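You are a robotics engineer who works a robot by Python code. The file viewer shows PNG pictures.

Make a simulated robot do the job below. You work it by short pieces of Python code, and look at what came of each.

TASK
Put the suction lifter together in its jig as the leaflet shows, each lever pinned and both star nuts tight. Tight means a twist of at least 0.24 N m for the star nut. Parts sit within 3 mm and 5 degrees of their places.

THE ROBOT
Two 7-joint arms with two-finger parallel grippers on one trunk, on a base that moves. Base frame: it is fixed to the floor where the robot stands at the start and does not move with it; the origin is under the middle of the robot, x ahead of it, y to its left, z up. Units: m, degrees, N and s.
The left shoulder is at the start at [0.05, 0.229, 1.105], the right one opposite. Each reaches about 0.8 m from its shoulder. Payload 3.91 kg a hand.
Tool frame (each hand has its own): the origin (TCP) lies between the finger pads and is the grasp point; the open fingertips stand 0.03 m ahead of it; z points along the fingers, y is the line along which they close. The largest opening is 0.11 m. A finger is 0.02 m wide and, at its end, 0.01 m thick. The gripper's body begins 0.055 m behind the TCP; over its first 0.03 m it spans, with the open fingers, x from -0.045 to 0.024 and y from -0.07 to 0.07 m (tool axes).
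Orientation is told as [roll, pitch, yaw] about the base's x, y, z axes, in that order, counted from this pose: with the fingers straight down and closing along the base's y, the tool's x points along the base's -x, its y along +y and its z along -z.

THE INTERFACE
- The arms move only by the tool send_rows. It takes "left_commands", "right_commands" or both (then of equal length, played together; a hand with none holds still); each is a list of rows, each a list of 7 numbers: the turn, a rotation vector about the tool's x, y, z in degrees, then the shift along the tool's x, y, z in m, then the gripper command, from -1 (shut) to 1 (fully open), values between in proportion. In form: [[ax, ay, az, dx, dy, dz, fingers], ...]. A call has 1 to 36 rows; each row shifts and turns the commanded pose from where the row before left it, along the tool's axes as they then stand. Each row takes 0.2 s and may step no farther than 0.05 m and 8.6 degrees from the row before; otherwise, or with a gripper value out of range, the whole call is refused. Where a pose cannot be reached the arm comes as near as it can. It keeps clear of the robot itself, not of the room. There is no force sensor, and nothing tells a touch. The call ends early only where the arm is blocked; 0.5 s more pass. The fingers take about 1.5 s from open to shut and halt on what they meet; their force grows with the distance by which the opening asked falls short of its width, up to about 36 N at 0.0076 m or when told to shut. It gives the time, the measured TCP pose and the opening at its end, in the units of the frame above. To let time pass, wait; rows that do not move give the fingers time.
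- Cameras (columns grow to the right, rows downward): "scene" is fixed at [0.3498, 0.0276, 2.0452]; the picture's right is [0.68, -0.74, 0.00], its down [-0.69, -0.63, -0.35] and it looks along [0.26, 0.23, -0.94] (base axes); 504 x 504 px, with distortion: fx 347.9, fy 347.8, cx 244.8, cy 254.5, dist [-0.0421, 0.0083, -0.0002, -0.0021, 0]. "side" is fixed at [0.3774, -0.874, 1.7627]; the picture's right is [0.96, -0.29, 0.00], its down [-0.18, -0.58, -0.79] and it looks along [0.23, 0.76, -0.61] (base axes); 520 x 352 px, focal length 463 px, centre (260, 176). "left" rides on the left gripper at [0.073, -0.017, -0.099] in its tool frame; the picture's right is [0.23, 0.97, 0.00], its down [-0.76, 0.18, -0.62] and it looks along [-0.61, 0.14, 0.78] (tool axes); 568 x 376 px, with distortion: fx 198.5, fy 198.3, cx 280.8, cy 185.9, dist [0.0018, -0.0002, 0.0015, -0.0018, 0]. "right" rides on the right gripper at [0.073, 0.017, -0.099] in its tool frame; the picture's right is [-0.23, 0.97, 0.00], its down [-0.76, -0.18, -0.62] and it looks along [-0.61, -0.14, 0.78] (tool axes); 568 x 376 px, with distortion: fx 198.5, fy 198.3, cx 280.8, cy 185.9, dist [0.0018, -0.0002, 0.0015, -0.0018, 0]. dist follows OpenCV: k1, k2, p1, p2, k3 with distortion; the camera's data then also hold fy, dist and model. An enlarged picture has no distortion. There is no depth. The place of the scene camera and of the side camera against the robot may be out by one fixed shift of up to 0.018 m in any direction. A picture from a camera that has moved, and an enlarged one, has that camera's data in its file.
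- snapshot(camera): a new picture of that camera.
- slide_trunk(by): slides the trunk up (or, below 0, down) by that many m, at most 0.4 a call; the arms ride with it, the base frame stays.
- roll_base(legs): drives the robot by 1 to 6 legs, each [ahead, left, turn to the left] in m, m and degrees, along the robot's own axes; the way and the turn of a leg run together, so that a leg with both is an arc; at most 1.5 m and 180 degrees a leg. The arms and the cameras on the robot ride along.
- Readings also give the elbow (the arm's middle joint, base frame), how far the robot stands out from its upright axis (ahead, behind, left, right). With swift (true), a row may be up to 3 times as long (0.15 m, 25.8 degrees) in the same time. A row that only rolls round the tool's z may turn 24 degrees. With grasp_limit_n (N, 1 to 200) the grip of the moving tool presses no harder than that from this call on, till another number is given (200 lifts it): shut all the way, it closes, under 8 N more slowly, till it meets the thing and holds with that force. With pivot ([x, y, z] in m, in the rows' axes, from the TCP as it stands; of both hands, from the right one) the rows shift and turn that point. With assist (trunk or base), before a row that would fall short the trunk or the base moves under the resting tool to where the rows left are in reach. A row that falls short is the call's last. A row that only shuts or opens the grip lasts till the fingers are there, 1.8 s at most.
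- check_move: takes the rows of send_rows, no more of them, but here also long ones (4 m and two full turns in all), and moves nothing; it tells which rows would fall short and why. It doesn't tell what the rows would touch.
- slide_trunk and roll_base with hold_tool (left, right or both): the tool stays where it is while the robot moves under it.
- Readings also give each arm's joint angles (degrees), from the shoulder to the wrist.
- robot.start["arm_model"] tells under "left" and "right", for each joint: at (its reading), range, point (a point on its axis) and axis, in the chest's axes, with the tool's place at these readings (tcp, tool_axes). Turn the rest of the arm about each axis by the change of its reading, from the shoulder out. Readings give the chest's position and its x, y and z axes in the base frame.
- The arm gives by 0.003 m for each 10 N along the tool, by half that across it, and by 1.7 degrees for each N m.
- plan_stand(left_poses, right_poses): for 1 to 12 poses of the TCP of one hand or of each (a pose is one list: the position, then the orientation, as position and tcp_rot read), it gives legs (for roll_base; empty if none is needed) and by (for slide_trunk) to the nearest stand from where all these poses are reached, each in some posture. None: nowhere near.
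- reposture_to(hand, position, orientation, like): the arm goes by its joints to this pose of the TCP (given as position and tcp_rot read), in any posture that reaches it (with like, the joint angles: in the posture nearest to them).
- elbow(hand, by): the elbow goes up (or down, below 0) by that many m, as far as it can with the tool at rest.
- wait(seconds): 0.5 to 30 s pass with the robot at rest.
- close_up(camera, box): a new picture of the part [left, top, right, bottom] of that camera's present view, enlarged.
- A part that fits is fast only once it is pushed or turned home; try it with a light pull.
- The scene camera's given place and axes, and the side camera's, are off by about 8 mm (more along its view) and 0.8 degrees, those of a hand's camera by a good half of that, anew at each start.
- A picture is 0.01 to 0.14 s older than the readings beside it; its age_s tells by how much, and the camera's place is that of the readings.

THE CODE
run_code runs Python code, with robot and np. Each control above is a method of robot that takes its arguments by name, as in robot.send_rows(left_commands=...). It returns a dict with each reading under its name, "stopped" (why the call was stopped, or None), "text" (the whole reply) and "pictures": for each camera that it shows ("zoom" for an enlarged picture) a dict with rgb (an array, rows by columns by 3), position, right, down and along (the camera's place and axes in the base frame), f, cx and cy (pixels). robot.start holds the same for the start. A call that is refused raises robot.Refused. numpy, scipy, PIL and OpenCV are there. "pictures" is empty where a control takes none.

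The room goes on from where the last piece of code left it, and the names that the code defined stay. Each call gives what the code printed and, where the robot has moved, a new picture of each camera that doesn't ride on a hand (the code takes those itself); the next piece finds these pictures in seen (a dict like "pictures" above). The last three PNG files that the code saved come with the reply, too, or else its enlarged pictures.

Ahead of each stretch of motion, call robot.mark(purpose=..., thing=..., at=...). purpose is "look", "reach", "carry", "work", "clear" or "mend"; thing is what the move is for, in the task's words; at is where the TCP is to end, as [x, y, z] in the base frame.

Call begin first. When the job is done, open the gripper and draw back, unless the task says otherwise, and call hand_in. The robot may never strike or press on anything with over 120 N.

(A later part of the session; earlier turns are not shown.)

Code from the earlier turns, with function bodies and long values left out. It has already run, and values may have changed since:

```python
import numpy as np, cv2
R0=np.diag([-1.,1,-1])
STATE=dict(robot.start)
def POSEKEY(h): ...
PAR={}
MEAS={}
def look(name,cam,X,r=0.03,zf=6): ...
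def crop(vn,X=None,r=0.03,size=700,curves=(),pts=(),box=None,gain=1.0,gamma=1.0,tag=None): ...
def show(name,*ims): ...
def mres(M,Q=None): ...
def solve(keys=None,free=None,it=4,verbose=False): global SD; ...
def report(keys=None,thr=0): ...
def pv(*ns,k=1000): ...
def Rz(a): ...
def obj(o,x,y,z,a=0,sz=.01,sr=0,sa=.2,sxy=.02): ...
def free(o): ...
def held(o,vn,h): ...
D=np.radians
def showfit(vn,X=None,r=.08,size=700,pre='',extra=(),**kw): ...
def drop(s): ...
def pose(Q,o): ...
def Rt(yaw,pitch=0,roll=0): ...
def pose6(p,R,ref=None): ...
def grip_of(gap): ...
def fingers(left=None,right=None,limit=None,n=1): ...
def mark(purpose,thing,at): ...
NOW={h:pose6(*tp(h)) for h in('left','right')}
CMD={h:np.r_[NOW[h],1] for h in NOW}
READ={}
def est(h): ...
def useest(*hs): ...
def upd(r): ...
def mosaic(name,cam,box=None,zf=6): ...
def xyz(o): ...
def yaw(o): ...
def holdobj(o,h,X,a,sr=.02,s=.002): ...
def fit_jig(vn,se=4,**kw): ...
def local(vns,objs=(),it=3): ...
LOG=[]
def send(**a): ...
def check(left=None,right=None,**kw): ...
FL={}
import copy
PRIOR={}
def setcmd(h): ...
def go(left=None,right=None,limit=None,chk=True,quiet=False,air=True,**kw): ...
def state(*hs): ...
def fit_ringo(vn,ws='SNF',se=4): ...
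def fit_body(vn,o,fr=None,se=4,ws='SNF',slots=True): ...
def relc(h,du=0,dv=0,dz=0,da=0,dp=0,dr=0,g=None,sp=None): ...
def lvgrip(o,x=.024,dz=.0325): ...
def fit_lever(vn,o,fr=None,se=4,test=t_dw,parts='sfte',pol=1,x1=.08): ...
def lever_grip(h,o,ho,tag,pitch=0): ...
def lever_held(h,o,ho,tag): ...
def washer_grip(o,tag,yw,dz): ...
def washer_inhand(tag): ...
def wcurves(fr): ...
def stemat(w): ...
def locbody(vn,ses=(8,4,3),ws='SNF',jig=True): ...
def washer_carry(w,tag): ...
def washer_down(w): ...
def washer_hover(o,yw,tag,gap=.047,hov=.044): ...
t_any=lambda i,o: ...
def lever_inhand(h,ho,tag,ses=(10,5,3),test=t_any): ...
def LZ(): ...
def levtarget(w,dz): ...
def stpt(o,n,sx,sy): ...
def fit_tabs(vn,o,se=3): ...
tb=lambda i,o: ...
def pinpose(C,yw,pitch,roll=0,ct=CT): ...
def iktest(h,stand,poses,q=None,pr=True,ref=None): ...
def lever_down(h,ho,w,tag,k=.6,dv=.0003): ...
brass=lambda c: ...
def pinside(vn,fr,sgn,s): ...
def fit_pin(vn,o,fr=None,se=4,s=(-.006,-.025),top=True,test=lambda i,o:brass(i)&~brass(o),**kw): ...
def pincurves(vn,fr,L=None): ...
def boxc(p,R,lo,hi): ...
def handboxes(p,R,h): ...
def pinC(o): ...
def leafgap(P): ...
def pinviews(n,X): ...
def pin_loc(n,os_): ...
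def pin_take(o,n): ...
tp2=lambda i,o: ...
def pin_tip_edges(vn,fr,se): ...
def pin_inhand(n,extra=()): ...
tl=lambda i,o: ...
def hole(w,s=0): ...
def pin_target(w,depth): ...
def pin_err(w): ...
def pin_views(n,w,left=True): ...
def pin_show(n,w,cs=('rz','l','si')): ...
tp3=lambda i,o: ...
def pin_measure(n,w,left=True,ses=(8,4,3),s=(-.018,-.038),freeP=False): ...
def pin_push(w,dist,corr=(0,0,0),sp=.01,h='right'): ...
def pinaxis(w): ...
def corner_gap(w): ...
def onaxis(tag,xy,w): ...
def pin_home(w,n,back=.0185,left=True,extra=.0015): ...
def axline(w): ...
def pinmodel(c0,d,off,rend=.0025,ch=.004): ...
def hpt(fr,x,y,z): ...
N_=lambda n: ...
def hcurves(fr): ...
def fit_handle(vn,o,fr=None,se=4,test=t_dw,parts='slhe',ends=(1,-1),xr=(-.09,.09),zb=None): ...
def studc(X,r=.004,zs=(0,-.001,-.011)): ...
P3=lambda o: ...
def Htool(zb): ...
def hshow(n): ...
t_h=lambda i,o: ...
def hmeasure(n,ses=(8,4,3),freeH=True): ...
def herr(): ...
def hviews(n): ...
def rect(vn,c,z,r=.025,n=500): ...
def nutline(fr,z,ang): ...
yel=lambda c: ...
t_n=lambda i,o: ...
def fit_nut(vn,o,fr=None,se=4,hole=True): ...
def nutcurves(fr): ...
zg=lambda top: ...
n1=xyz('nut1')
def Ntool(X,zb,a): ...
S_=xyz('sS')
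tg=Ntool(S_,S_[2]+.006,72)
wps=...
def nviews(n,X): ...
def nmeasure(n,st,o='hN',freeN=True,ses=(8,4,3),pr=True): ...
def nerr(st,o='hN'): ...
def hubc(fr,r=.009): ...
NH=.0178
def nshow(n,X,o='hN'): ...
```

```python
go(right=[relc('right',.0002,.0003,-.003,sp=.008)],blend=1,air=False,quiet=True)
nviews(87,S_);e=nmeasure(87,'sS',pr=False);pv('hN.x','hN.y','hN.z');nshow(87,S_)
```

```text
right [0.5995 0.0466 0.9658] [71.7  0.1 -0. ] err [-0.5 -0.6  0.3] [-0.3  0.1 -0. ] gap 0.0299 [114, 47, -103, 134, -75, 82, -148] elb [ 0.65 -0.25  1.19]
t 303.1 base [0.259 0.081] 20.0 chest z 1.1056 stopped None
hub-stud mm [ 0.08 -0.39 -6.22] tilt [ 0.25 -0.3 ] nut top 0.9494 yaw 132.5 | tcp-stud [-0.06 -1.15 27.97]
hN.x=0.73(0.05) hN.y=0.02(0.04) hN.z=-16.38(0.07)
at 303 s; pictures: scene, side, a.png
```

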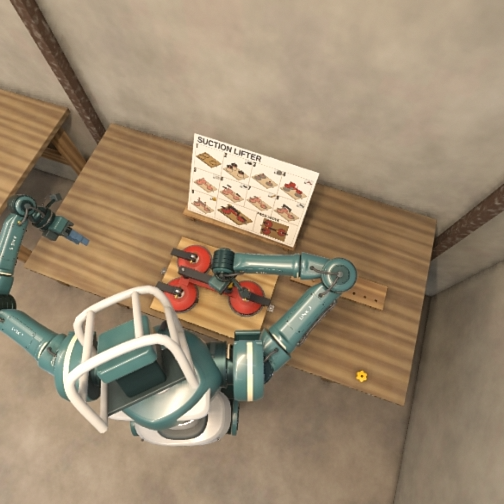

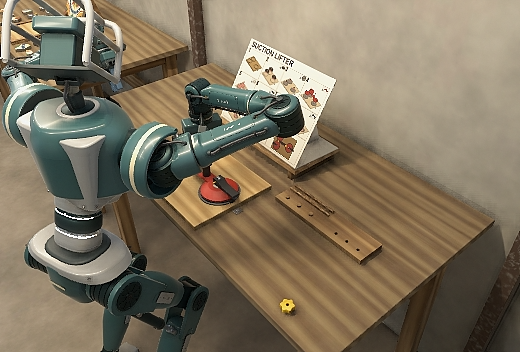

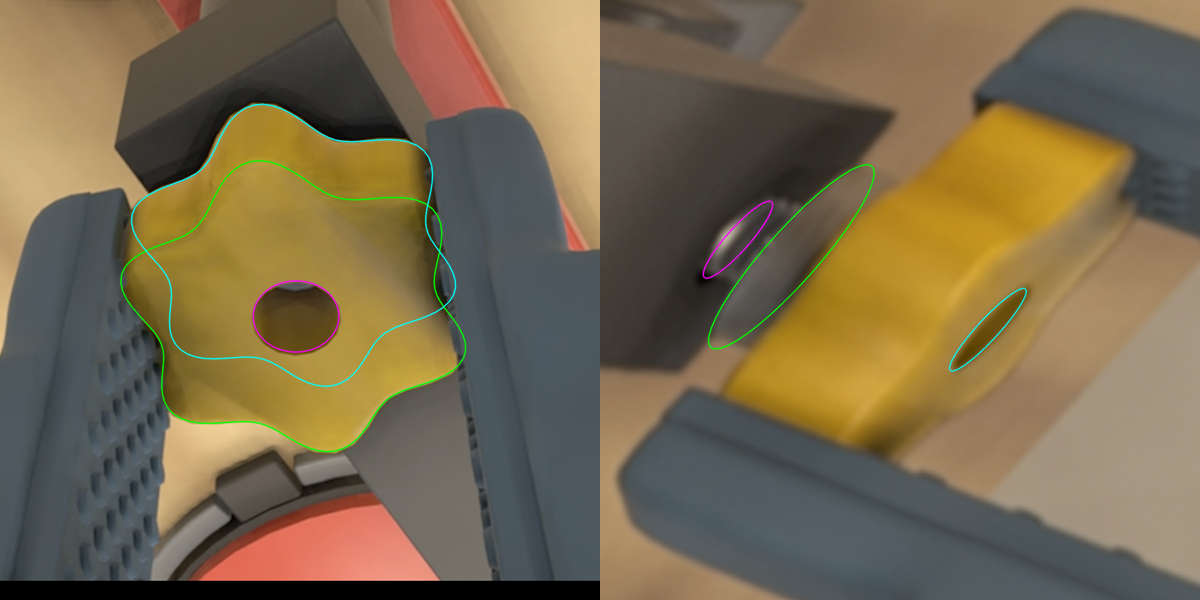

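```python
go(right=[relc('right',0,.0002,-.0035,sp=.008)],blend=1,air=False,quiet=True)
nviews(88,S_);e=nmeasure(88,'sS',pr=False);pv('hN.x','hN.y','hN.z');nshow(88,S_)
```

```text
right [0.5994 0.0466 0.9658] [71.7  0.  -0.2] err [-0.6 -0.9  3.8] [-0.3  0.  -0.2] gap 0.0296 [114, 47, -103, 134, -75, 83, -148] elb [ 0.65 -0.25  1.19]
t 304.2 base [0.259 0.081] 20.0 chest z 1.1058 stopped None
hub-stud mm [ 0.13 -0.45 -6.2 ] tilt [ 0.12 -0.3 ] nut top 0.9494 yaw 132.5 | tcp-stud [-0.11 -1.21 27.95]
hN.x=0.73(0.05) hN.y=0.00(0.04) hN.z=-16.36(0.07)
at 304 s; pictures: scene, side, a.png
```

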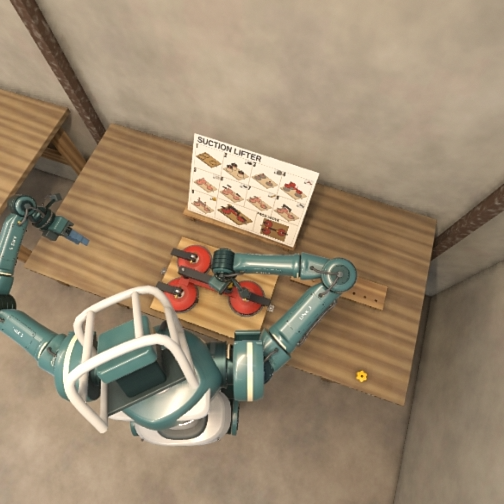

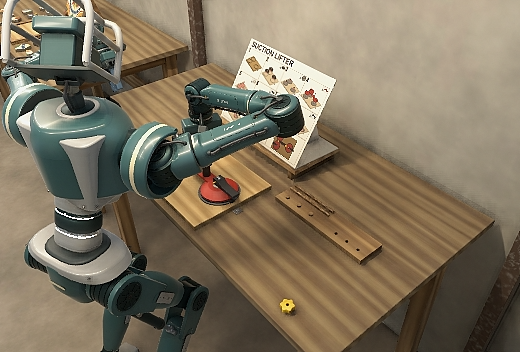

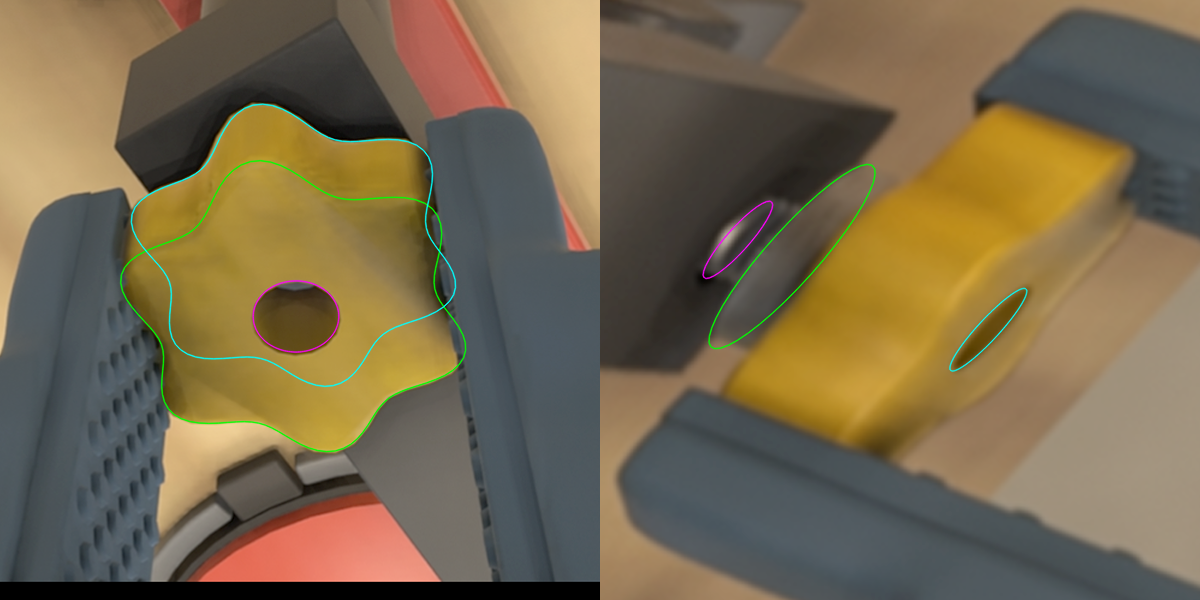

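```python
def raw(rows,h='right',limit=None):
    rows=[[float(x) for x in r] for r in rows];a={h+'_commands':rows}
    if limit: a['grasp_limit_n']=limit
    r=send(**a);CMD[h][3]-=sum(x[2] for x in rows);CMD[h][6]=rows[-1][6]
    FL[h].move(*LOG[-1]['rel'][h]);PRIOR[h]=copy.deepcopy(FL[h]);setcmd(h);upd(r)
    if r['stopped']: print(r['text'][:900])
    return r
def rollrows(deg,g,dz0=0,dz1=0,step=24):
    s=np.sign(deg);a=abs(deg);m=a-16;n=int(np.ceil(m/step-1e-9))
    return [[0,0,s*8,0,0,dz0,g]]+[[0,0,s*m/n,0,0,0,g] for _ in range(n)]+[[0,0,s*8,0,0,dz1,g]]
mark('work','star nut',(S_[0],S_[1],.9606))
print(CMD['right'])
raw(rollrows(300,-1,dz0=-.0008,dz1=-.0012,step=22))
nviews(89,S_);e=nmeasure(89,'sS',pr=False);pv('hN.x','hN.y','hN.z');print(np.degrees(PAR['hN.a']));nshow(89,S_)
```

```text
[ 0.6     0.0474  0.962  71.9686 -0.0071  0.007  -1.    ]
right [0.6004 0.0469 0.9649] [-228.3    0.2   -0.2] err [ 0.4 -0.5  0.9] [-0.3  0.2 -0.2] gap 0.0296 [137, 39, -128, 134, -66, 64, 146] elb [ 0.61 -0.23  1.28]
t 307.6 base [0.256 0.076] 20.2 chest z 1.106 stopped None
hub-stud mm [ 0.49 -0.27 -6.91] tilt [ 0.18 -0.48] nut top 0.9487 yaw -167.7 | tcp-stud [ 0.86 -0.9  27.09]
hN.x=0.62(0.05) hN.y=-0.03(0.04) hN.z=-16.20(0.08)
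60.646832759134156
at 308 s; pictures: scene, side, a.png
```

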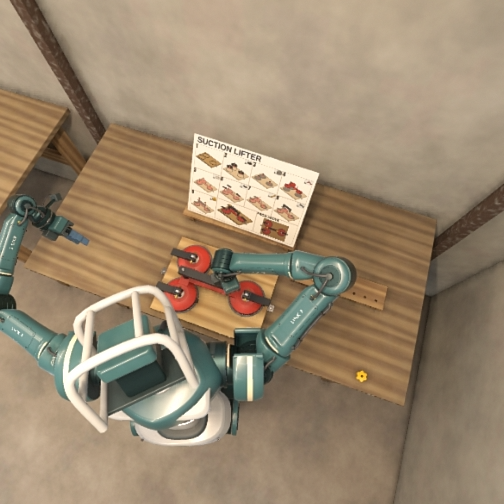

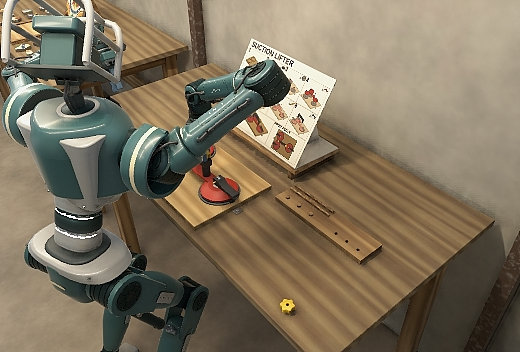

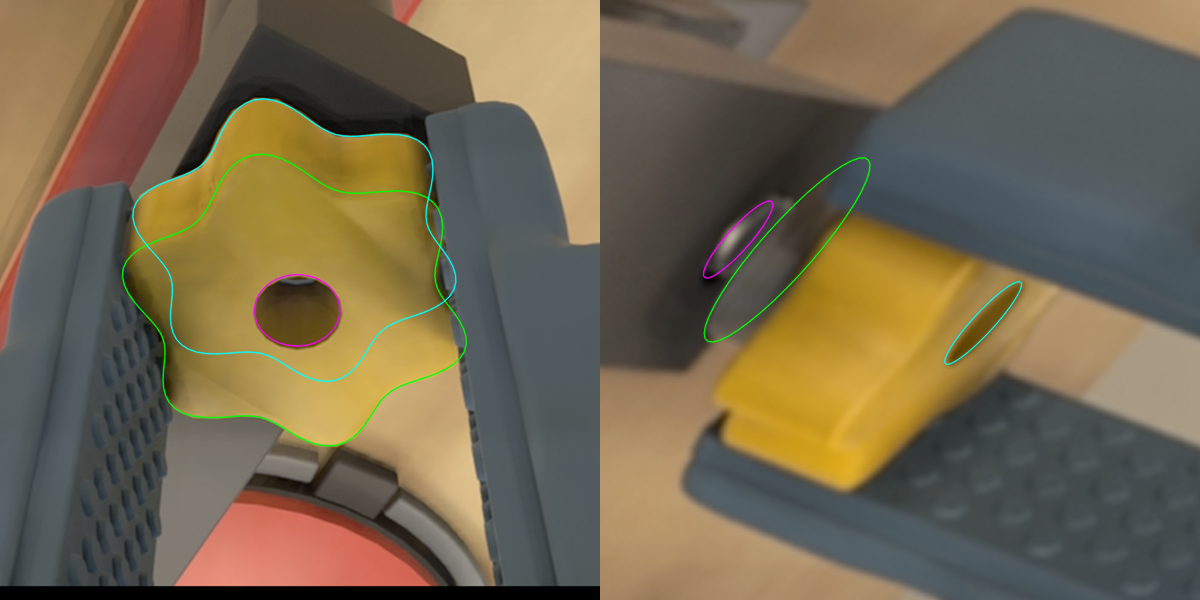

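```python
print({k:STATE[k] for k in STATE if 'chest' in k or 'robot' in k})
GO=grip_of(.044)
def rehold(o_top):
    # nut re-gripped: reset its in-hand model at the given height
    p,R=est('right');a=NOW['right'][3]+60
    holdobj('hN','right',np.r_[ST[:2],o_top],a,sr=.01,s=.001)
def back(deg=300,du=0,dv=0):
    R=Rt(*CMD['right'][3:6]);t=R.T@[du,dv,0]
    rows=[[0,0,0,0,0,0,GO]]+rollrows(-deg,GO);rows[1][3:5]=t[:2]
    return raw(rows)
ST=S_
back(300)
nviews(90,S_);obj('nS',*S_[:2],.9487,-167.7,sz=.001,sr=.01,sxy=.001,sa=.1);e=nmeasure(90,'sS',o='nS',pr=False);print((yaw('nS')-NOW['right'][3]+30)%60-30);nshow(90,S_,'nS')
```

```text
{'robot x, y, heading': [0.206, 0.17, 43.2], 'chest position': [0.2058, 0.1753, 1.106], 'chest axes': [[0.7296, 0.6839, -0.0003], [-0.6839, 0.7296, 0.0], [0.0002, 0.0002, 1.0]]}
right [0.5995 0.0479 0.9647] [71.9 -0.1 -0.1] err [-0.5  0.5  0.7] [-0.1 -0.1 -0.1] gap 0.0435 [111, 48, -101, 134, -77, 84, -148] elb [ 0.66 -0.25  1.19]
t 311.4 base [0.256 0.076] 20.1 chest z 1.108 stopped None
hub-stud mm [ 0.03 -0.38 -7.4 ] tilt [-0.21 -0.08] nut top 0.9482 yaw -168.0 | tcp-stud [ 0.02  0.17 26.87]
0.11467112608181651
at 311 s; pictures: scene, side, a.png
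```

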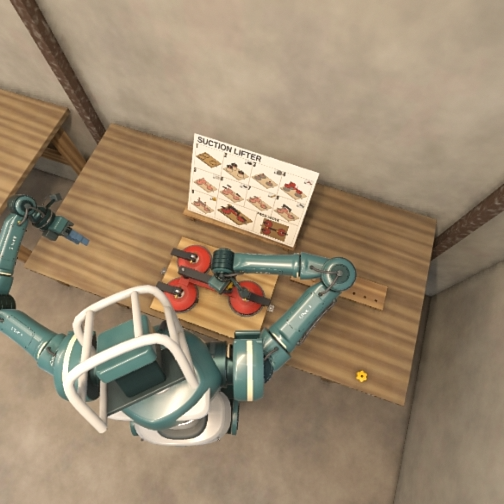

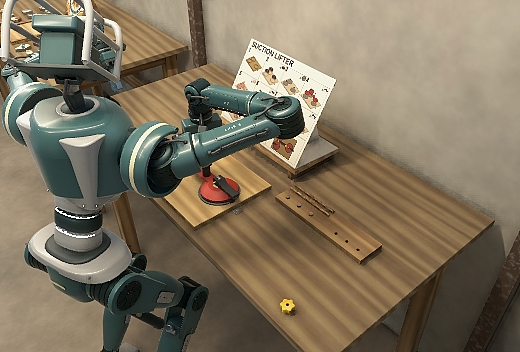

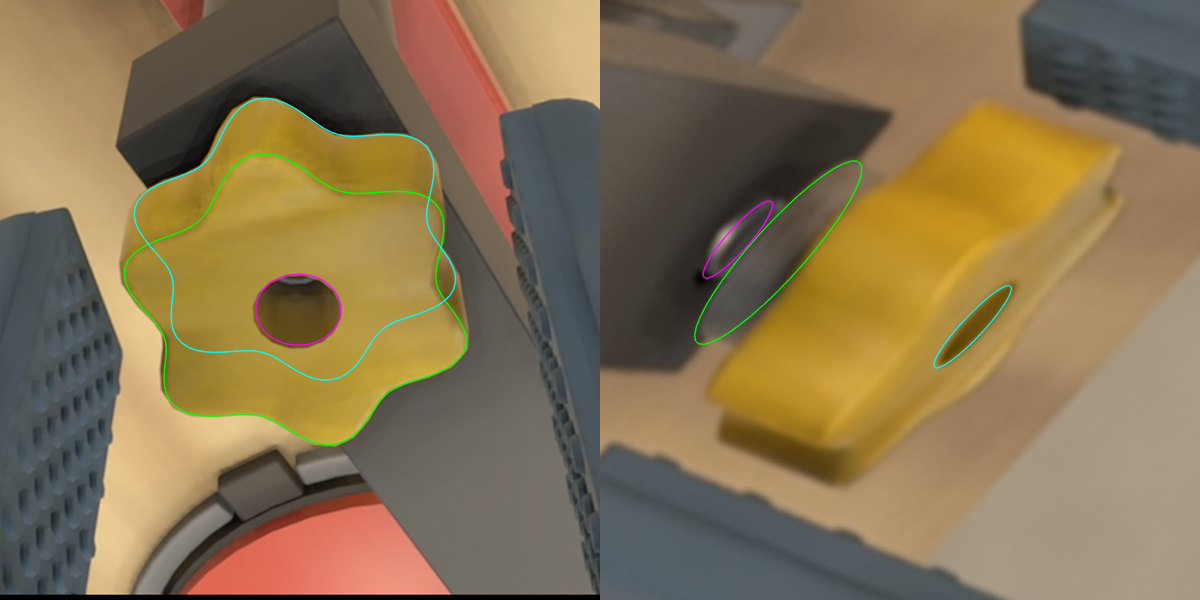

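```python
def stroke(deg=300,dz=.00104,limit=15):
    return raw([[0,0,0,0,0,0,-1]]+rollrows(deg,-1,dz0=dz*.5,dz1=dz*.5),limit=limit)
def nut_open(n,st,o,turned,dz):
    X=xyz(st);nviews(n,X);p=xyz(o);obj(o,*X[:2],p[2]-dz,yaw(o)-turned,sz=.001,sr=.01,sxy=.001,sa=.1)
    for k in [k for k in MEAS if ':'+o+':' in k]: del MEAS[k]
    e=nmeasure(n,st,o=o,pr=False);rel=(yaw(o)-NOW['right'][3]+30)%60-30;print('nut vs hand %.1f'%rel);return rel
stroke();state('right');back()
rel=nut_open(91,'sS','nS',300,.00104)
if abs(rel)<3:
    stroke();state('right');back()
    rel=nut_open(92,'sS','nS',300,.00104);nshow(92,S_,'nS')
else: nshow(91,S_,'nS')
```

```text
right [0.5993 0.0478 0.9637] [-228.3    0.     0. ] err [-0.7  0.3  0.8] [-0.2  0.   0. ] gap 0.0300 [136, 39, -128, 134, -66, 64, 146] elb [ 0.62 -0.23  1.28]
t 315.6 base [0.256 0.076] 20.1 chest z 1.1064 stopped None
right [0.5984 0.0475 0.9633] [72.3 -0.2 -0.1] err [-1.6  0.   0.3] [ 0.3 -0.2 -0.1] gap 0.0441 [111, 48, -101, 134, -77, 84, -148] elb [ 0.66 -0.25  1.18]
t 319.3 base [0.256 0.076] 20.1 chest z 1.1084 stopped None
hub-stud mm [-0.04 -0.28 -8.49] tilt [-0.14 -0.18] nut top 0.9471 yaw -108.4 | tcp-stud [-1.14 -0.32 25.45]
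nut vs hand -0.7
right [0.6    0.0477 0.9633] [-228.3   -0.1   -0.1] err [-0.   0.2  1.4] [-0.3 -0.1 -0.1] gap 0.0300 [136, 39, -128, 134, -67, 64, 146] elb [ 0.62 -0.23  1.27]
t 323.5 base [0.256 0.076] 20.1 chest z 1.1062 stopped None
right [0.6002 0.0476 0.9627] [72.  -0.1 -0. ] err [0.2 0.1 0.8] [-0.  -0.1 -0. ] gap 0.0438 [110, 48, -101, 134, -77, 84, -148] elb [ 0.65 -0.25  1.18]
t 327.3 base [0.256 0.076] 20.1 chest z 1.1067 stopped None
hub-stud mm [-0.05 -0.4  -9.62] tilt [-0.19 -0.08] nut top 0.9460 yaw -48.5 | tcp-stud [ 0.65 -0.23 24.85]
nut vs hand -0.4
at 327 s; pictures: scene, side, a.png
```

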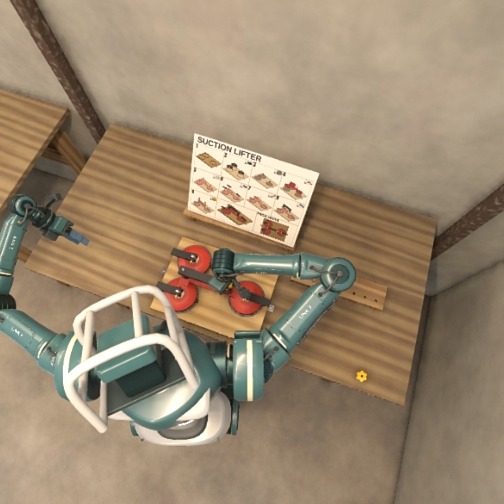

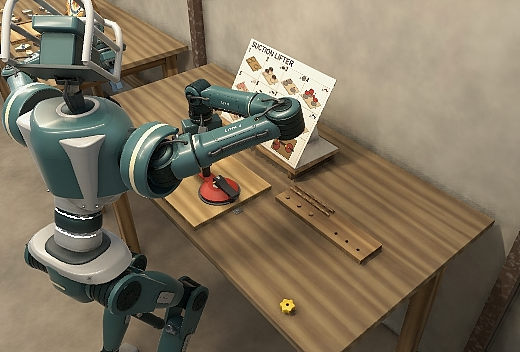

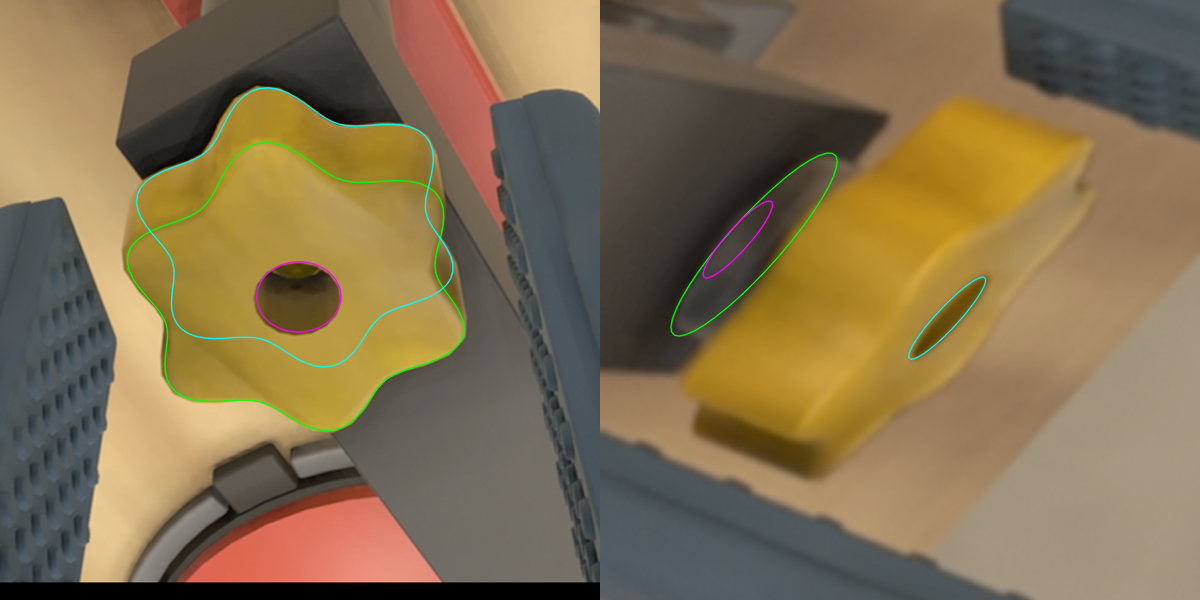

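```python
stroke();state('right');back()
rel=nut_open(93,'sS','nS',300,.00104)
show('a.png',crop('rz93',S_+[0,0,.006],.03,600,curves=nutcurves(free('nS')),gamma=.7),crop('l93',S_+[0,0,-.006],.02,700,gamma=.5))
```

```text
right [0.5997 0.0466 0.9613] [-228.3    0.1   -0. ] err [-0.3 -0.8  0.4] [-0.3  0.1 -0. ] gap 0.0297 [135, 40, -127, 134, -68, 65, 147] elb [ 0.62 -0.23  1.27]
t 331.8 base [0.256 0.076] 20.2 chest z 1.1064 stopped None
right [0.5995 0.0472 0.9619] [72.1 -0.3  0. ] err [-0.5 -0.2  1. ] [ 0.1 -0.3  0. ] gap 0.0437 [111, 48, -102, 134, -77, 83, -148] elb [ 0.65 -0.25  1.18]
t 335.7 base [0.256 0.076] 20.1 chest z 1.108 stopped None
hub-stud mm [ -0.07  -0.59 -10.4 ] tilt [-0.22  0.06] nut top 0.9452 yaw 11.1 | tcp-stud [-0.04 -0.59 24.05]
nut vs hand -0.9
at 336 s; pictures: scene, side, a.png
```

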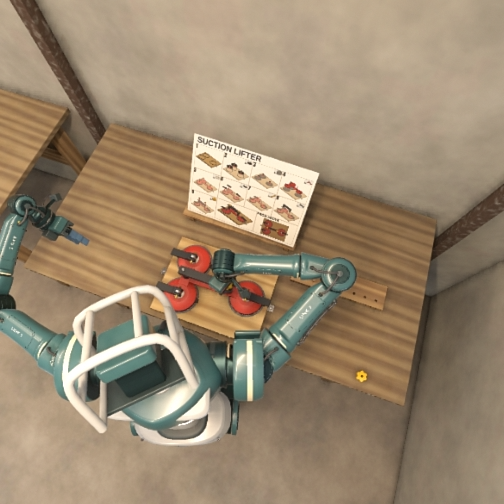

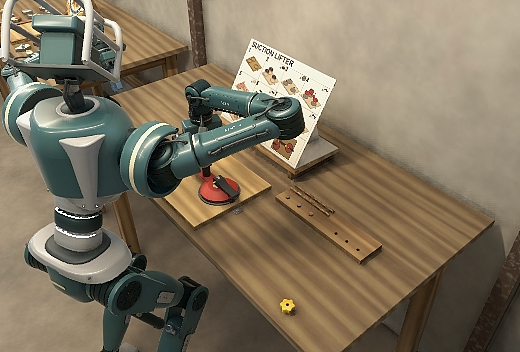

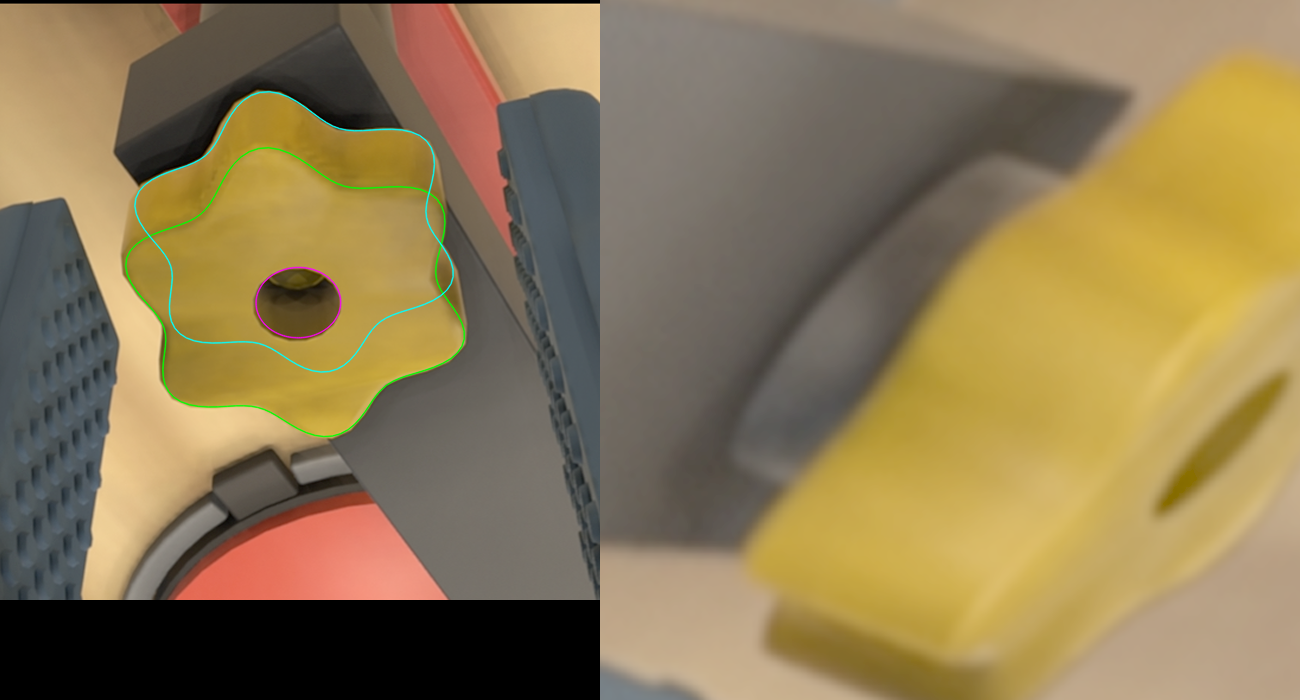

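```python
def quick(n,st,top):
    X=xyz(st);mosaic('r%d'%n,'right',None,3);look('rz%d'%n,'right',X+[0,0,.01],.035,6);r,rz='r%d'%n,'rz%d'%n
    for se in(8,4,3):
        fit_body(r,'B',se=se,slots=False);fit_ringo(r,se=se);fit_jig(r,se);fit_handle(r,'HB',se=se,test=t_h,parts='se');local([r])
    useest('right');best=None
    for da in(0,10,20,30,40,50):
        obj('nQ',*X[:2],top,NOW['right'][3]+da,sz=.0005,sr=.002,sxy=.0007,sa=.2)
        for se in(14,8,4):
            drop(':nQ:');nn=fit_nut(rz,'nQ',se=se);ks=[k for k in MEAS if ':nQ:' in k]
            if ks: solve(ks,free=lambda m:m.startswith('nQ.'))
        if ks:
            res=np.abs(np.concatenate([mres(MEAS[k]) for k in ks]));sc=(res<1.5).sum()
            if best is None or sc>best[0]: best=(sc,yaw('nQ'),xyz('nQ'))
            if sc>45: break
    drop(':nQ:');obj('nQ',*best[2],best[1])
    rel=(best[1]-NOW['right'][3]+30)%60-30;tw=NOW['right'][3]-CMD['right'][3];rd=(pose6(*READ[POSEKEY('right')],ref=CMD['right'][3])[3]-CMD['right'][3])
    print('cmd yaw %.1f | wrist lag %.2f (reading %.2f) | nut lag in hand %.2f | gap %.4f | q7 %.1f | fit %d | top %.4f'%(CMD['right'][3],tw,rd,rel,STATE['right_finger_gap'],STATE['right_joint angles'][6],best[0],best[2][2]))
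    return tw,rel
def turn(deg,dz=0,limit=None,step=24):
    if deg<=17: n=int(np.ceil(deg/8.5));rows=[[0,0,deg/n,0,0,dz/n,-1]]*n
    else: rows=rollrows(deg,-1,dz0=dz/2,dz1=dz/2,step=step)
    return raw(rows,limit=limit)
stroke(170,dz=.0006,limit=15)
tw,rel=quick(94,'sS',.9446)
show('a.png',crop('rz94',S_+[0,0,.006],.03,600,curves=nutcurves(free('nQ')),gamma=.7))
```

```text
cmd yaw -98.0 | wrist lag -0.46 (reading -0.37) | nut lag in hand -0.14 | gap 0.0300 | q7 20.6 | fit 41 | top 0.9454
at 339 s; pictures: scene, side, a.png
```

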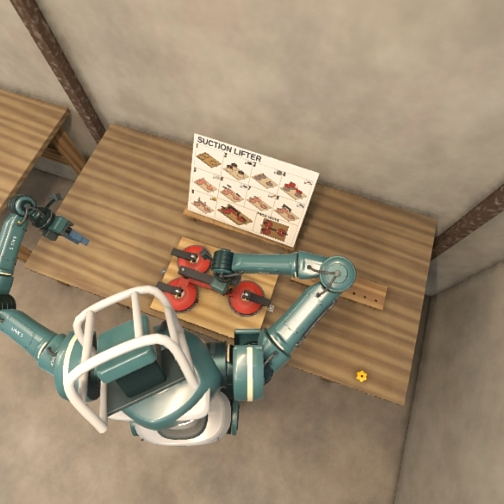

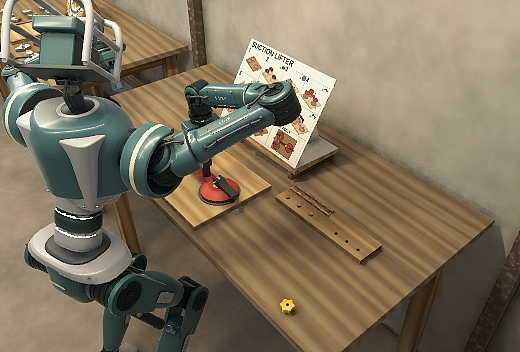

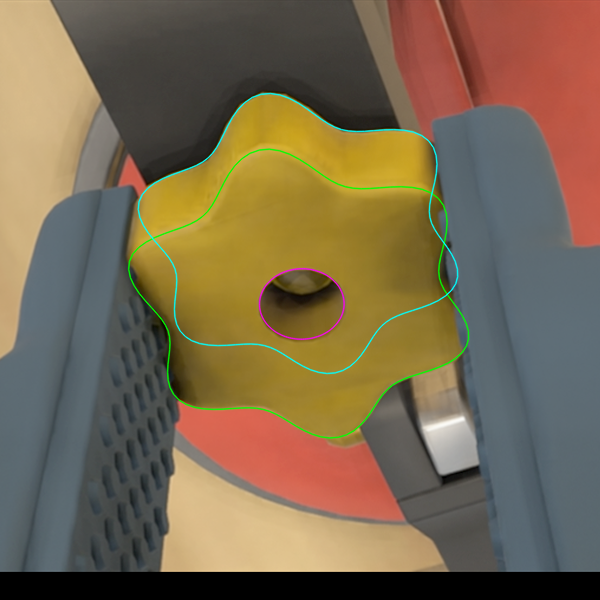

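```python
n=95
for i in range(4):
    turn(32.5,dz=.0001,step=17);tw,rel=quick(n,'sS',.9443);n+=1
    if tw>.1 or abs(rel)>1.5 or STATE['right_finger_gap']>.0306: break
print(n);show('a.png',crop('rz%d'%(n-1),S_+[0,0,.006],.03,600,curves=nutcurves(free('nQ')),gamma=.7))
```

```text
cmd yaw -130.5 | wrist lag -0.02 (reading 0.03) | nut lag in hand -0.37 | gap 0.0300 | q7 52.0 | fit 47 | top 0.9450
cmd yaw -163.0 | wrist lag 0.08 (reading 0.03) | nut lag in hand -0.05 | gap 0.0300 | q7 83.8 | fit 53 | top 0.9450
cmd yaw -195.5 | wrist lag -0.04 (reading 0.03) | nut lag in hand 0.56 | gap 0.0300 | q7 115.0 | fit 56 | top 0.9449
cmd yaw -228.0 | wrist lag 0.21 (reading 0.33) | nut lag in hand 1.23 | gap 0.0300 | q7 146.4 | fit 57 | top 0.9452
99
at 343 s; pictures: scene, side, a.png
```

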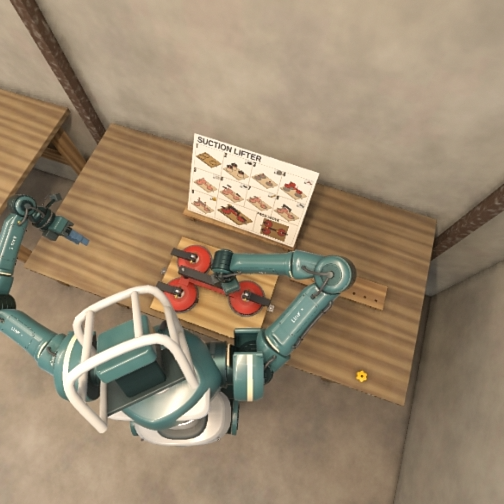

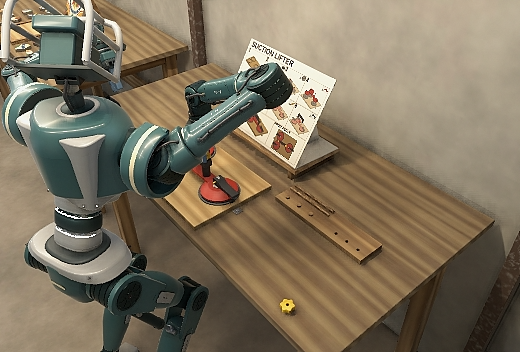

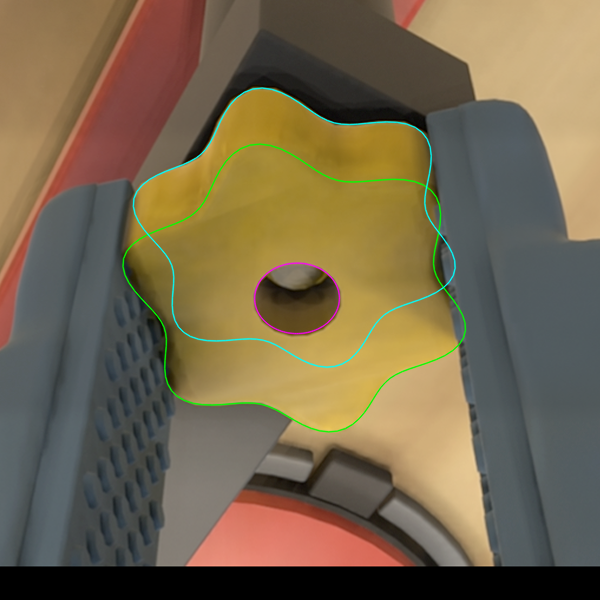

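```python
for i in range(2):
    turn(8);tw,rel=quick(n,'sS',.9443);n+=1
    if tw>.8 or abs(rel)>4 or STATE['right_finger_gap']>.031: break
print(n);state('right');show('a.png',crop('rz%d'%(n-1),S_+[0,0,.006],.03,600,curves=nutcurves(free('nQ')),gamma=.7))
```

```text
cmd yaw -236.0 | wrist lag 0.48 (reading 0.53) | nut lag in hand 1.23 | gap 0.0300 | q7 153.9 | fit 60 | top 0.9452
cmd yaw -244.0 | wrist lag 0.47 (reading 0.73) | nut lag in hand 2.11 | gap 0.0302 | q7 161.3 | fit 59 | top 0.9453
101
right [0.6003 0.0474 0.9608] [-243.6   -0.2    0.1] err [0.3 0.  0.9] [ 0.5 -0.2  0.1] gap 0.0302 [136, 39, -128, 134, -67, 64, 161] elb [ 0.62 -0.23  1.28]
t 344.4 base [0.256 0.076] 20.1 chest z 1.1067 stopped None
at 344 s; pictures: scene, side, a.png
```

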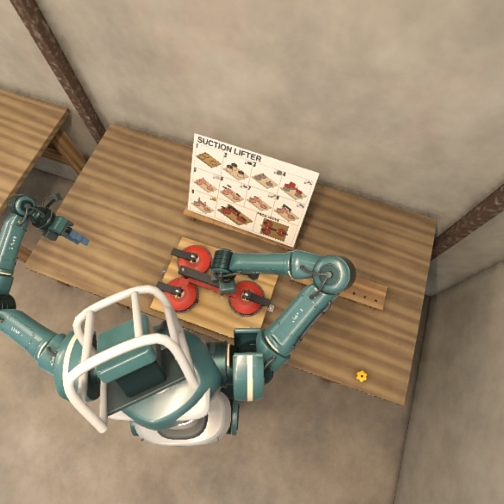

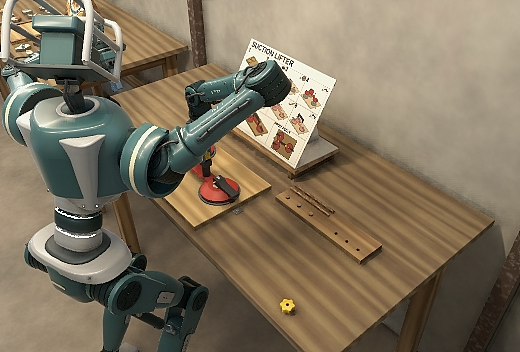

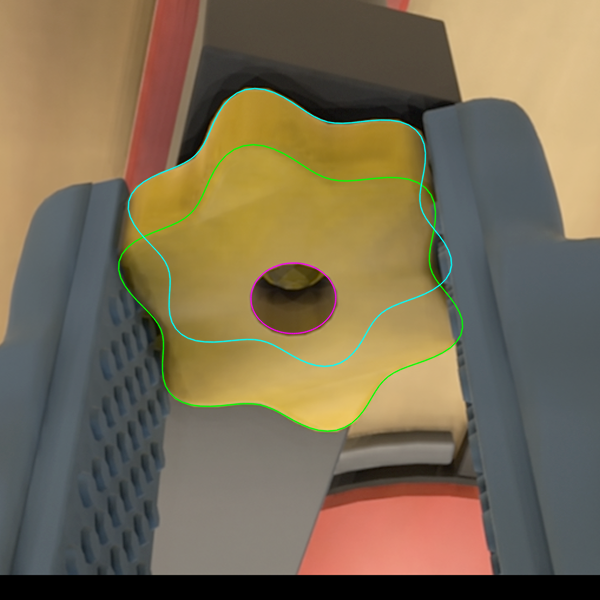

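```python
turn(7);tw,rel=quick(101,'sS',.9443);y0=yaw('nQ');q0=STATE['right_joint angles'][:]
raw([[0,0,0,0,0,0,GO]]);tw2,rel2=quick(102,'sS',.9443);print('spring back',tw-tw2,'nut moved',(yaw('nQ')-y0+30)%60-30,np.round(np.array(STATE['right_joint angles'])-q0,2))
state('right');show('a.png',crop('rz101',S_+[0,0,.006],.03,600,gamma=.7),crop('rz102',S_+[0,0,.006],.03,600,curves=nutcurves(free('nQ')),gamma=.7))
```

```text
cmd yaw -251.0 | wrist lag 0.56 (reading 0.63) | nut lag in hand 2.33 | gap 0.0303 | q7 168.0 | fit 57 | top 0.9452
cmd yaw -251.0 | wrist lag -0.08 (reading 0.03) | nut lag in hand 2.76 | gap 0.0444 | q7 168.6 | fit 66 | top 0.9452
spring back 0.6332337011647269 nut moved -0.202831325620366 [ 0.1  0.  -0.1  0.   0.  -0.1  0.6]
right [0.5995 0.047  0.9607] [-251.1   -0.1   -0.1] err [-0.5 -0.5  0.9] [-0.1 -0.1 -0.1] gap 0.0444 [136, 39, -129, 134, -67, 63, 169] elb [ 0.62 -0.23  1.28]
t 345.7 base [0.256 0.076] 20.1 chest z 1.1068 stopped None
at 346 s; pictures: scene, side, a.png
```

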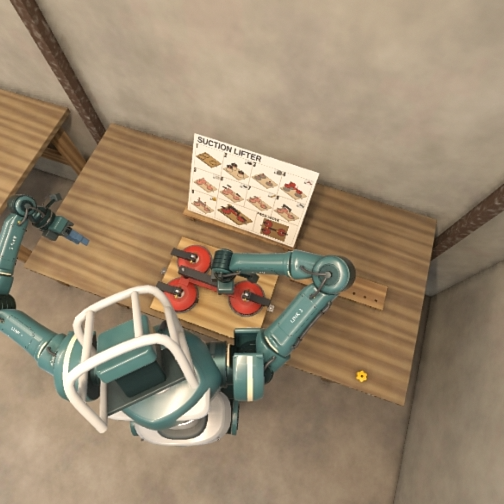

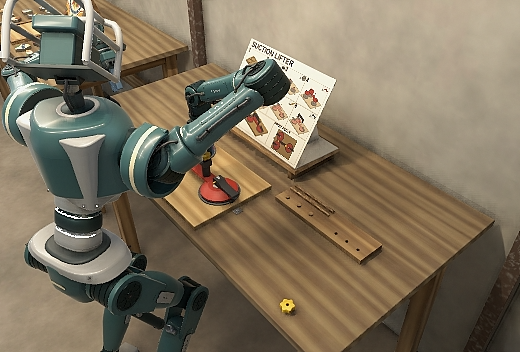

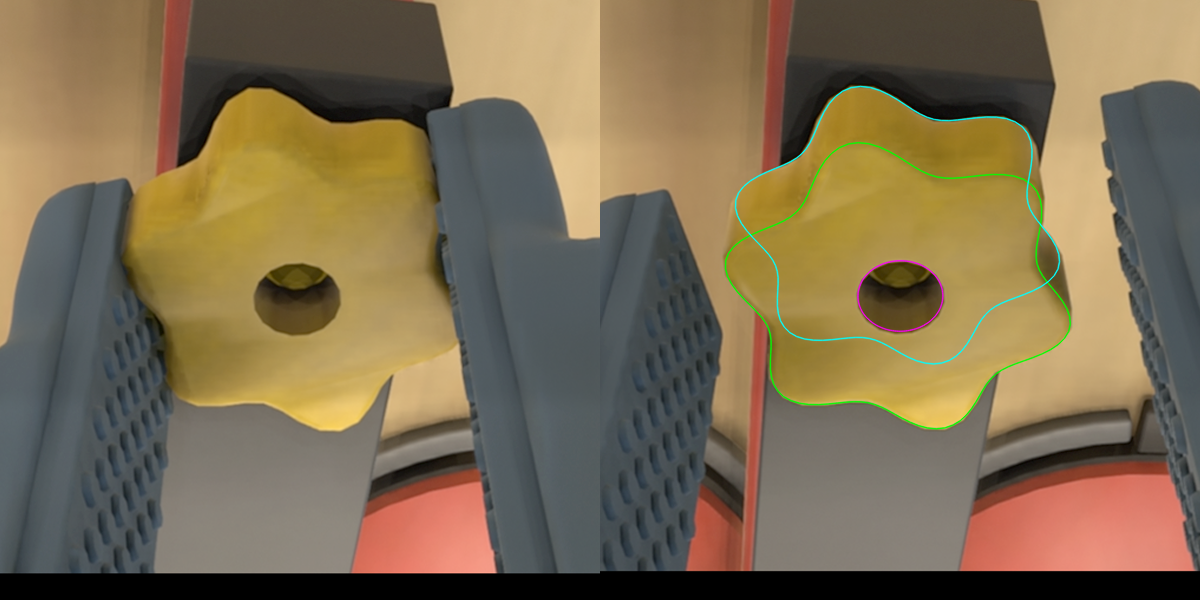

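```python
raw(rollrows(-62.5,GO))
raw([[0,0,0,0,0,0,-1]]+[[0,0,6.7,0,0,0,-1]]*3,limit=20)
tw,rel=quick(103,'sS',.9441);y0=yaw('nQ');q0=STATE['right_joint angles'][:]
show('a.png',crop('rz103',S_+[0,0,.006],.03,600,curves=nutcurves(free('nQ')),gamma=.7))
```

```text
cmd yaw -208.6 | wrist lag 1.05 (reading 1.03) | nut lag in hand 1.38 | gap 0.0297 | q7 127.2 | fit 54 | top 0.9450
at 349 s; pictures: scene, side, a.png
```

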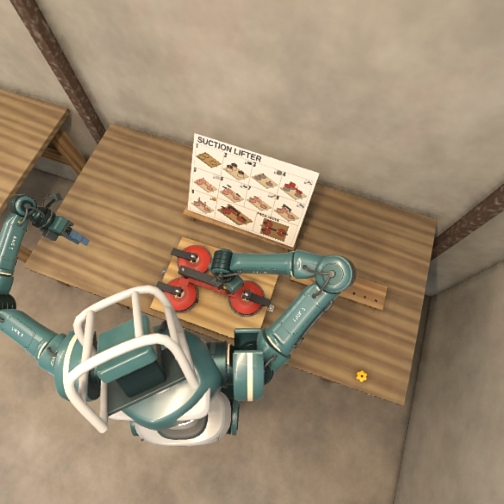

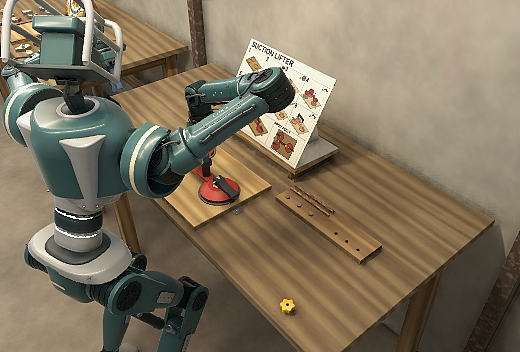

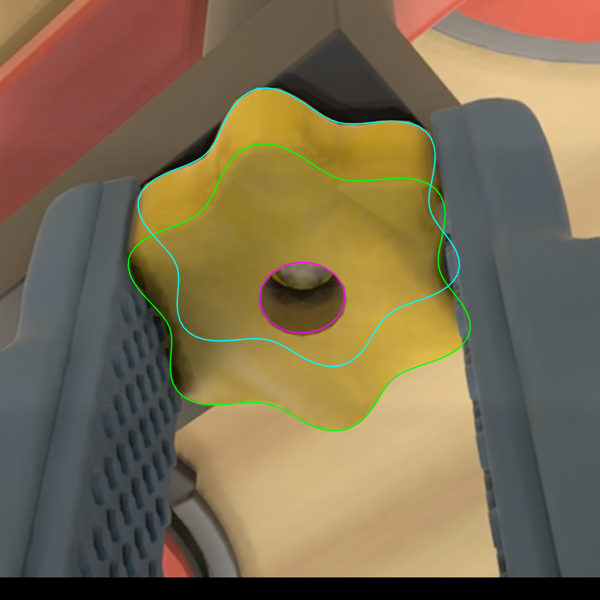

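```python
n2=xyz('nut2');a2=yaw('nut2')-120;print(n2,a2,robot.start['arm_model']['right']['range'])
wps=[relc('right',0,0,.03,sp=.12),[.62,-.02,1.0,-195,0,0,grip_of(.05),None],[.64,-.18,.985,-165,0,0,None,None],[.58,-.38,.95,-125,0,0,None,None],[n2[0],n2[1],.915,a2,0,0,None,None],[n2[0],n2[1],.885,a2,0,0,None,.07]]
print(check(right=wps+[[n2[0],n2[1],zg(n2[2]),a2,0,0,None,.05]]))
b=STATE['robot x, y, heading'];stand=(0.2585,0.0806,20.0,STATE['chest position'][2])
T_=xyz('sT')
wps2=[[n2[0],n2[1],zg(n2[2]),a2,0,0],[n2[0],n2[1],.9,a2,0,0],[.58,-.38,.96,-80,0,0],[.65,-.17,1.0,-20,0,0],[.63,.05,1.01,40,0,0],[T_[0],T_[1],.995,72,0,0],[T_[0],T_[1],.965,72,0,0]]
q,w=iktest('right',stand,[x[:6] for x in wps]+wps2)
print(check(right=wps+[x+[None,None] for x in wps2]))
```

```text
[ 0.4782 -0.4634  0.836 ] -110.14678035131027 [[-66.0, 170.0], [-23.0, 147.0], [-147.0, 147.0], [2.0, 144.0], [-164.0, 164.0], [-115.0, 115.0], [-172.0, 172.0]]
24 rows: right hand would fall short: row 17, 18, 19, 20, 21 (row 17: joint 2 at its end (1 is at the shoulder); short by 0.021 m and 2.0 degrees; another posture of the arm reaches the last pose; with assist the robot looks for a place from which the rows are in reach)
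False
[   0.6     0.05    0.99 -208.63   -0.01   -0.01] e 0/0 [ 128   44 -114  133  -67   76  128] elb [ 0.63 -0.24  1.25] wr(chest) [ 0.31 -0.15  0.07]
[   0.62   -0.02    1.   -195.      0.      0.  ] e 0/0 [ 121   63 -105  135  -70   90  106] elb [ 0.61 -0.32  1.19] wr(chest) [ 0.31 -0.22  0.08]
[   0.64   -0.18    0.98 -165.      0.      0.  ] e 0/0 [104  98 -87 135 -79 103  43] elb [ 0.47 -0.42  1.1 ] wr(chest) [ 0.27 -0.38  0.07]
[   0.58   -0.38    0.95 -125.      0.      0.  ] e 0/0 [ 72 135 -78 122 -80  83 -47] elb [ 0.28 -0.4   1.17] wr(chest) [ 0.14 -0.54  0.03]
[   0.48   -0.46    0.92 -110.15    0.      0.  ] e 20/20 [ 116  146  -88  112 -104  114  -87] elb [ 0.24 -0.37  1.  ] wr(chest) [ 0.04 -0.6   0.  ]
[   0.48   -0.46    0.88 -110.15    0.      0.  ] e 0/0 [ 49 146 -98 115 -67  49 -92] elb [ 0.27 -0.36  1.27] wr(chest) [ 0.02 -0.59 -0.03]
[   0.48   -0.46    0.85 -110.15    0.      0.  ] e 0/0 [  46  141 -103  114  -67   41  -92] elb [ 0.3  -0.37  1.26] wr(chest) [ 0.02 -0.59 -0.06]
[   0.48   -0.46    0.9  -110.15    0.      0.  ] e 0/0 [  31  146  -97  116  -48   38 -105] elb [ 0.33 -0.34  1.32] wr(chest) [ 0.02 -0.59 -0.02]
[  0.58  -0.38   0.96 -80.     0.     0.  ] e 0/0 [ 66 136 -74 122 -76  80 -93] elb [ 0.28 -0.4   1.2 ] wr(chest) [ 0.14 -0.54  0.04]
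[  0.65  -0.17   1.   -20.     0.     0.  ] e 0/0 [  41  100  -26  132  -74   96 -102] elb [ 0.47 -0.41  1.15] wr(chest) [ 0.28 -0.37  0.08]
[ 0.63  0.05  1.01 40.    0.    0.  ] e 0/0 [ 102   48  -83  126  -74   98 -120] elb [ 0.66 -0.25  1.15] wr(chest) [ 0.34 -0.16  0.09]
[ 0.6   0.21  1.   72.    0.    0.  ] e 0/0 [ 106   16  -92  106  -74   88 -143] elb [ 0.68 -0.08  1.19] wr(chest) [0.36 0.   0.08]
[ 0.6   0.21  0.96 72.    0.    0.  ] e 0/0 [ 104   16  -95  107  -78   85 -142] elb [ 0.68 -0.08  1.18] wr(chest) [0.36 0.   0.05]
47 rows: right hand would fall short: row 13, 14, 15, 16, 17 (row 13: joint 2 at its end (1 is at the shoulder); short by 0.033 m and 3.0 degrees; another posture of the arm reaches the last pose; with assist the robot looks for a place from which the rows are in reach)
False
at 349 s; pictures: scene, side
```

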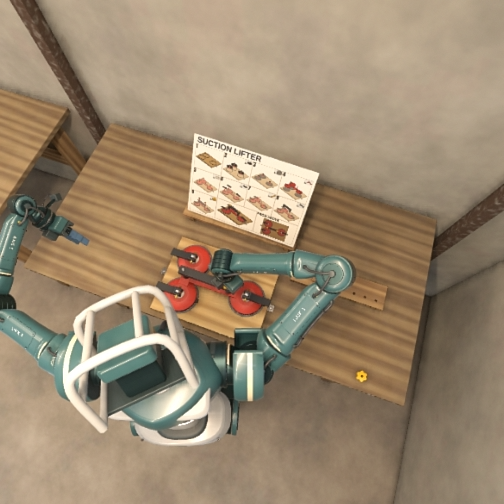

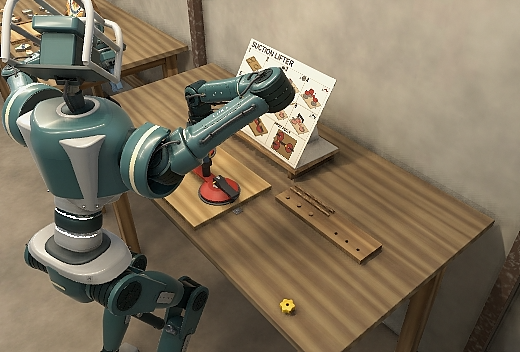

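```python
def tryp(zh,zm,show_=True):
    w1=[relc('right',0,0,.03,sp=.12),[.62,-.02,1.0,-195,0,0,grip_of(.05),None],[.645,-.18,.97,-165,0,0,None,None],[.61,-.35,.915,-130,0,0,None,None],[.545,-.43,zm,-115,0,0,None,None],[n2[0],n2[1],zh,a2,0,0,None,.12]]
    w2=[[n2[0],n2[1],zg(n2[2]),a2,0,0,None,.04],[n2[0],n2[1],zg(n2[2])+.012,a2,0,0,None,.06],[.545,-.43,zm,-100,0,0,None,None],[.62,-.33,.93,-65,0,0,None,None],[.655,-.16,.99,-15,0,0,None,None],[.63,.05,1.015,40,0,0,None,None],[T_[0],T_[1],.995,72,0,0,None,None],[T_[0],T_[1],.965,72,0,0,None,None]]
    print(zh,zm,check(right=w1),check(right=w1+w2[:2]),check(right=w1+w2));return w1,w2
for zh,zm in((.88,.885),(.875,.88)): w1,w2=tryp(zh,zm)
```

```text
0.88 0.885 True True True
0.875 0.88 True True True
at 349 s; pictures: scene, side
```

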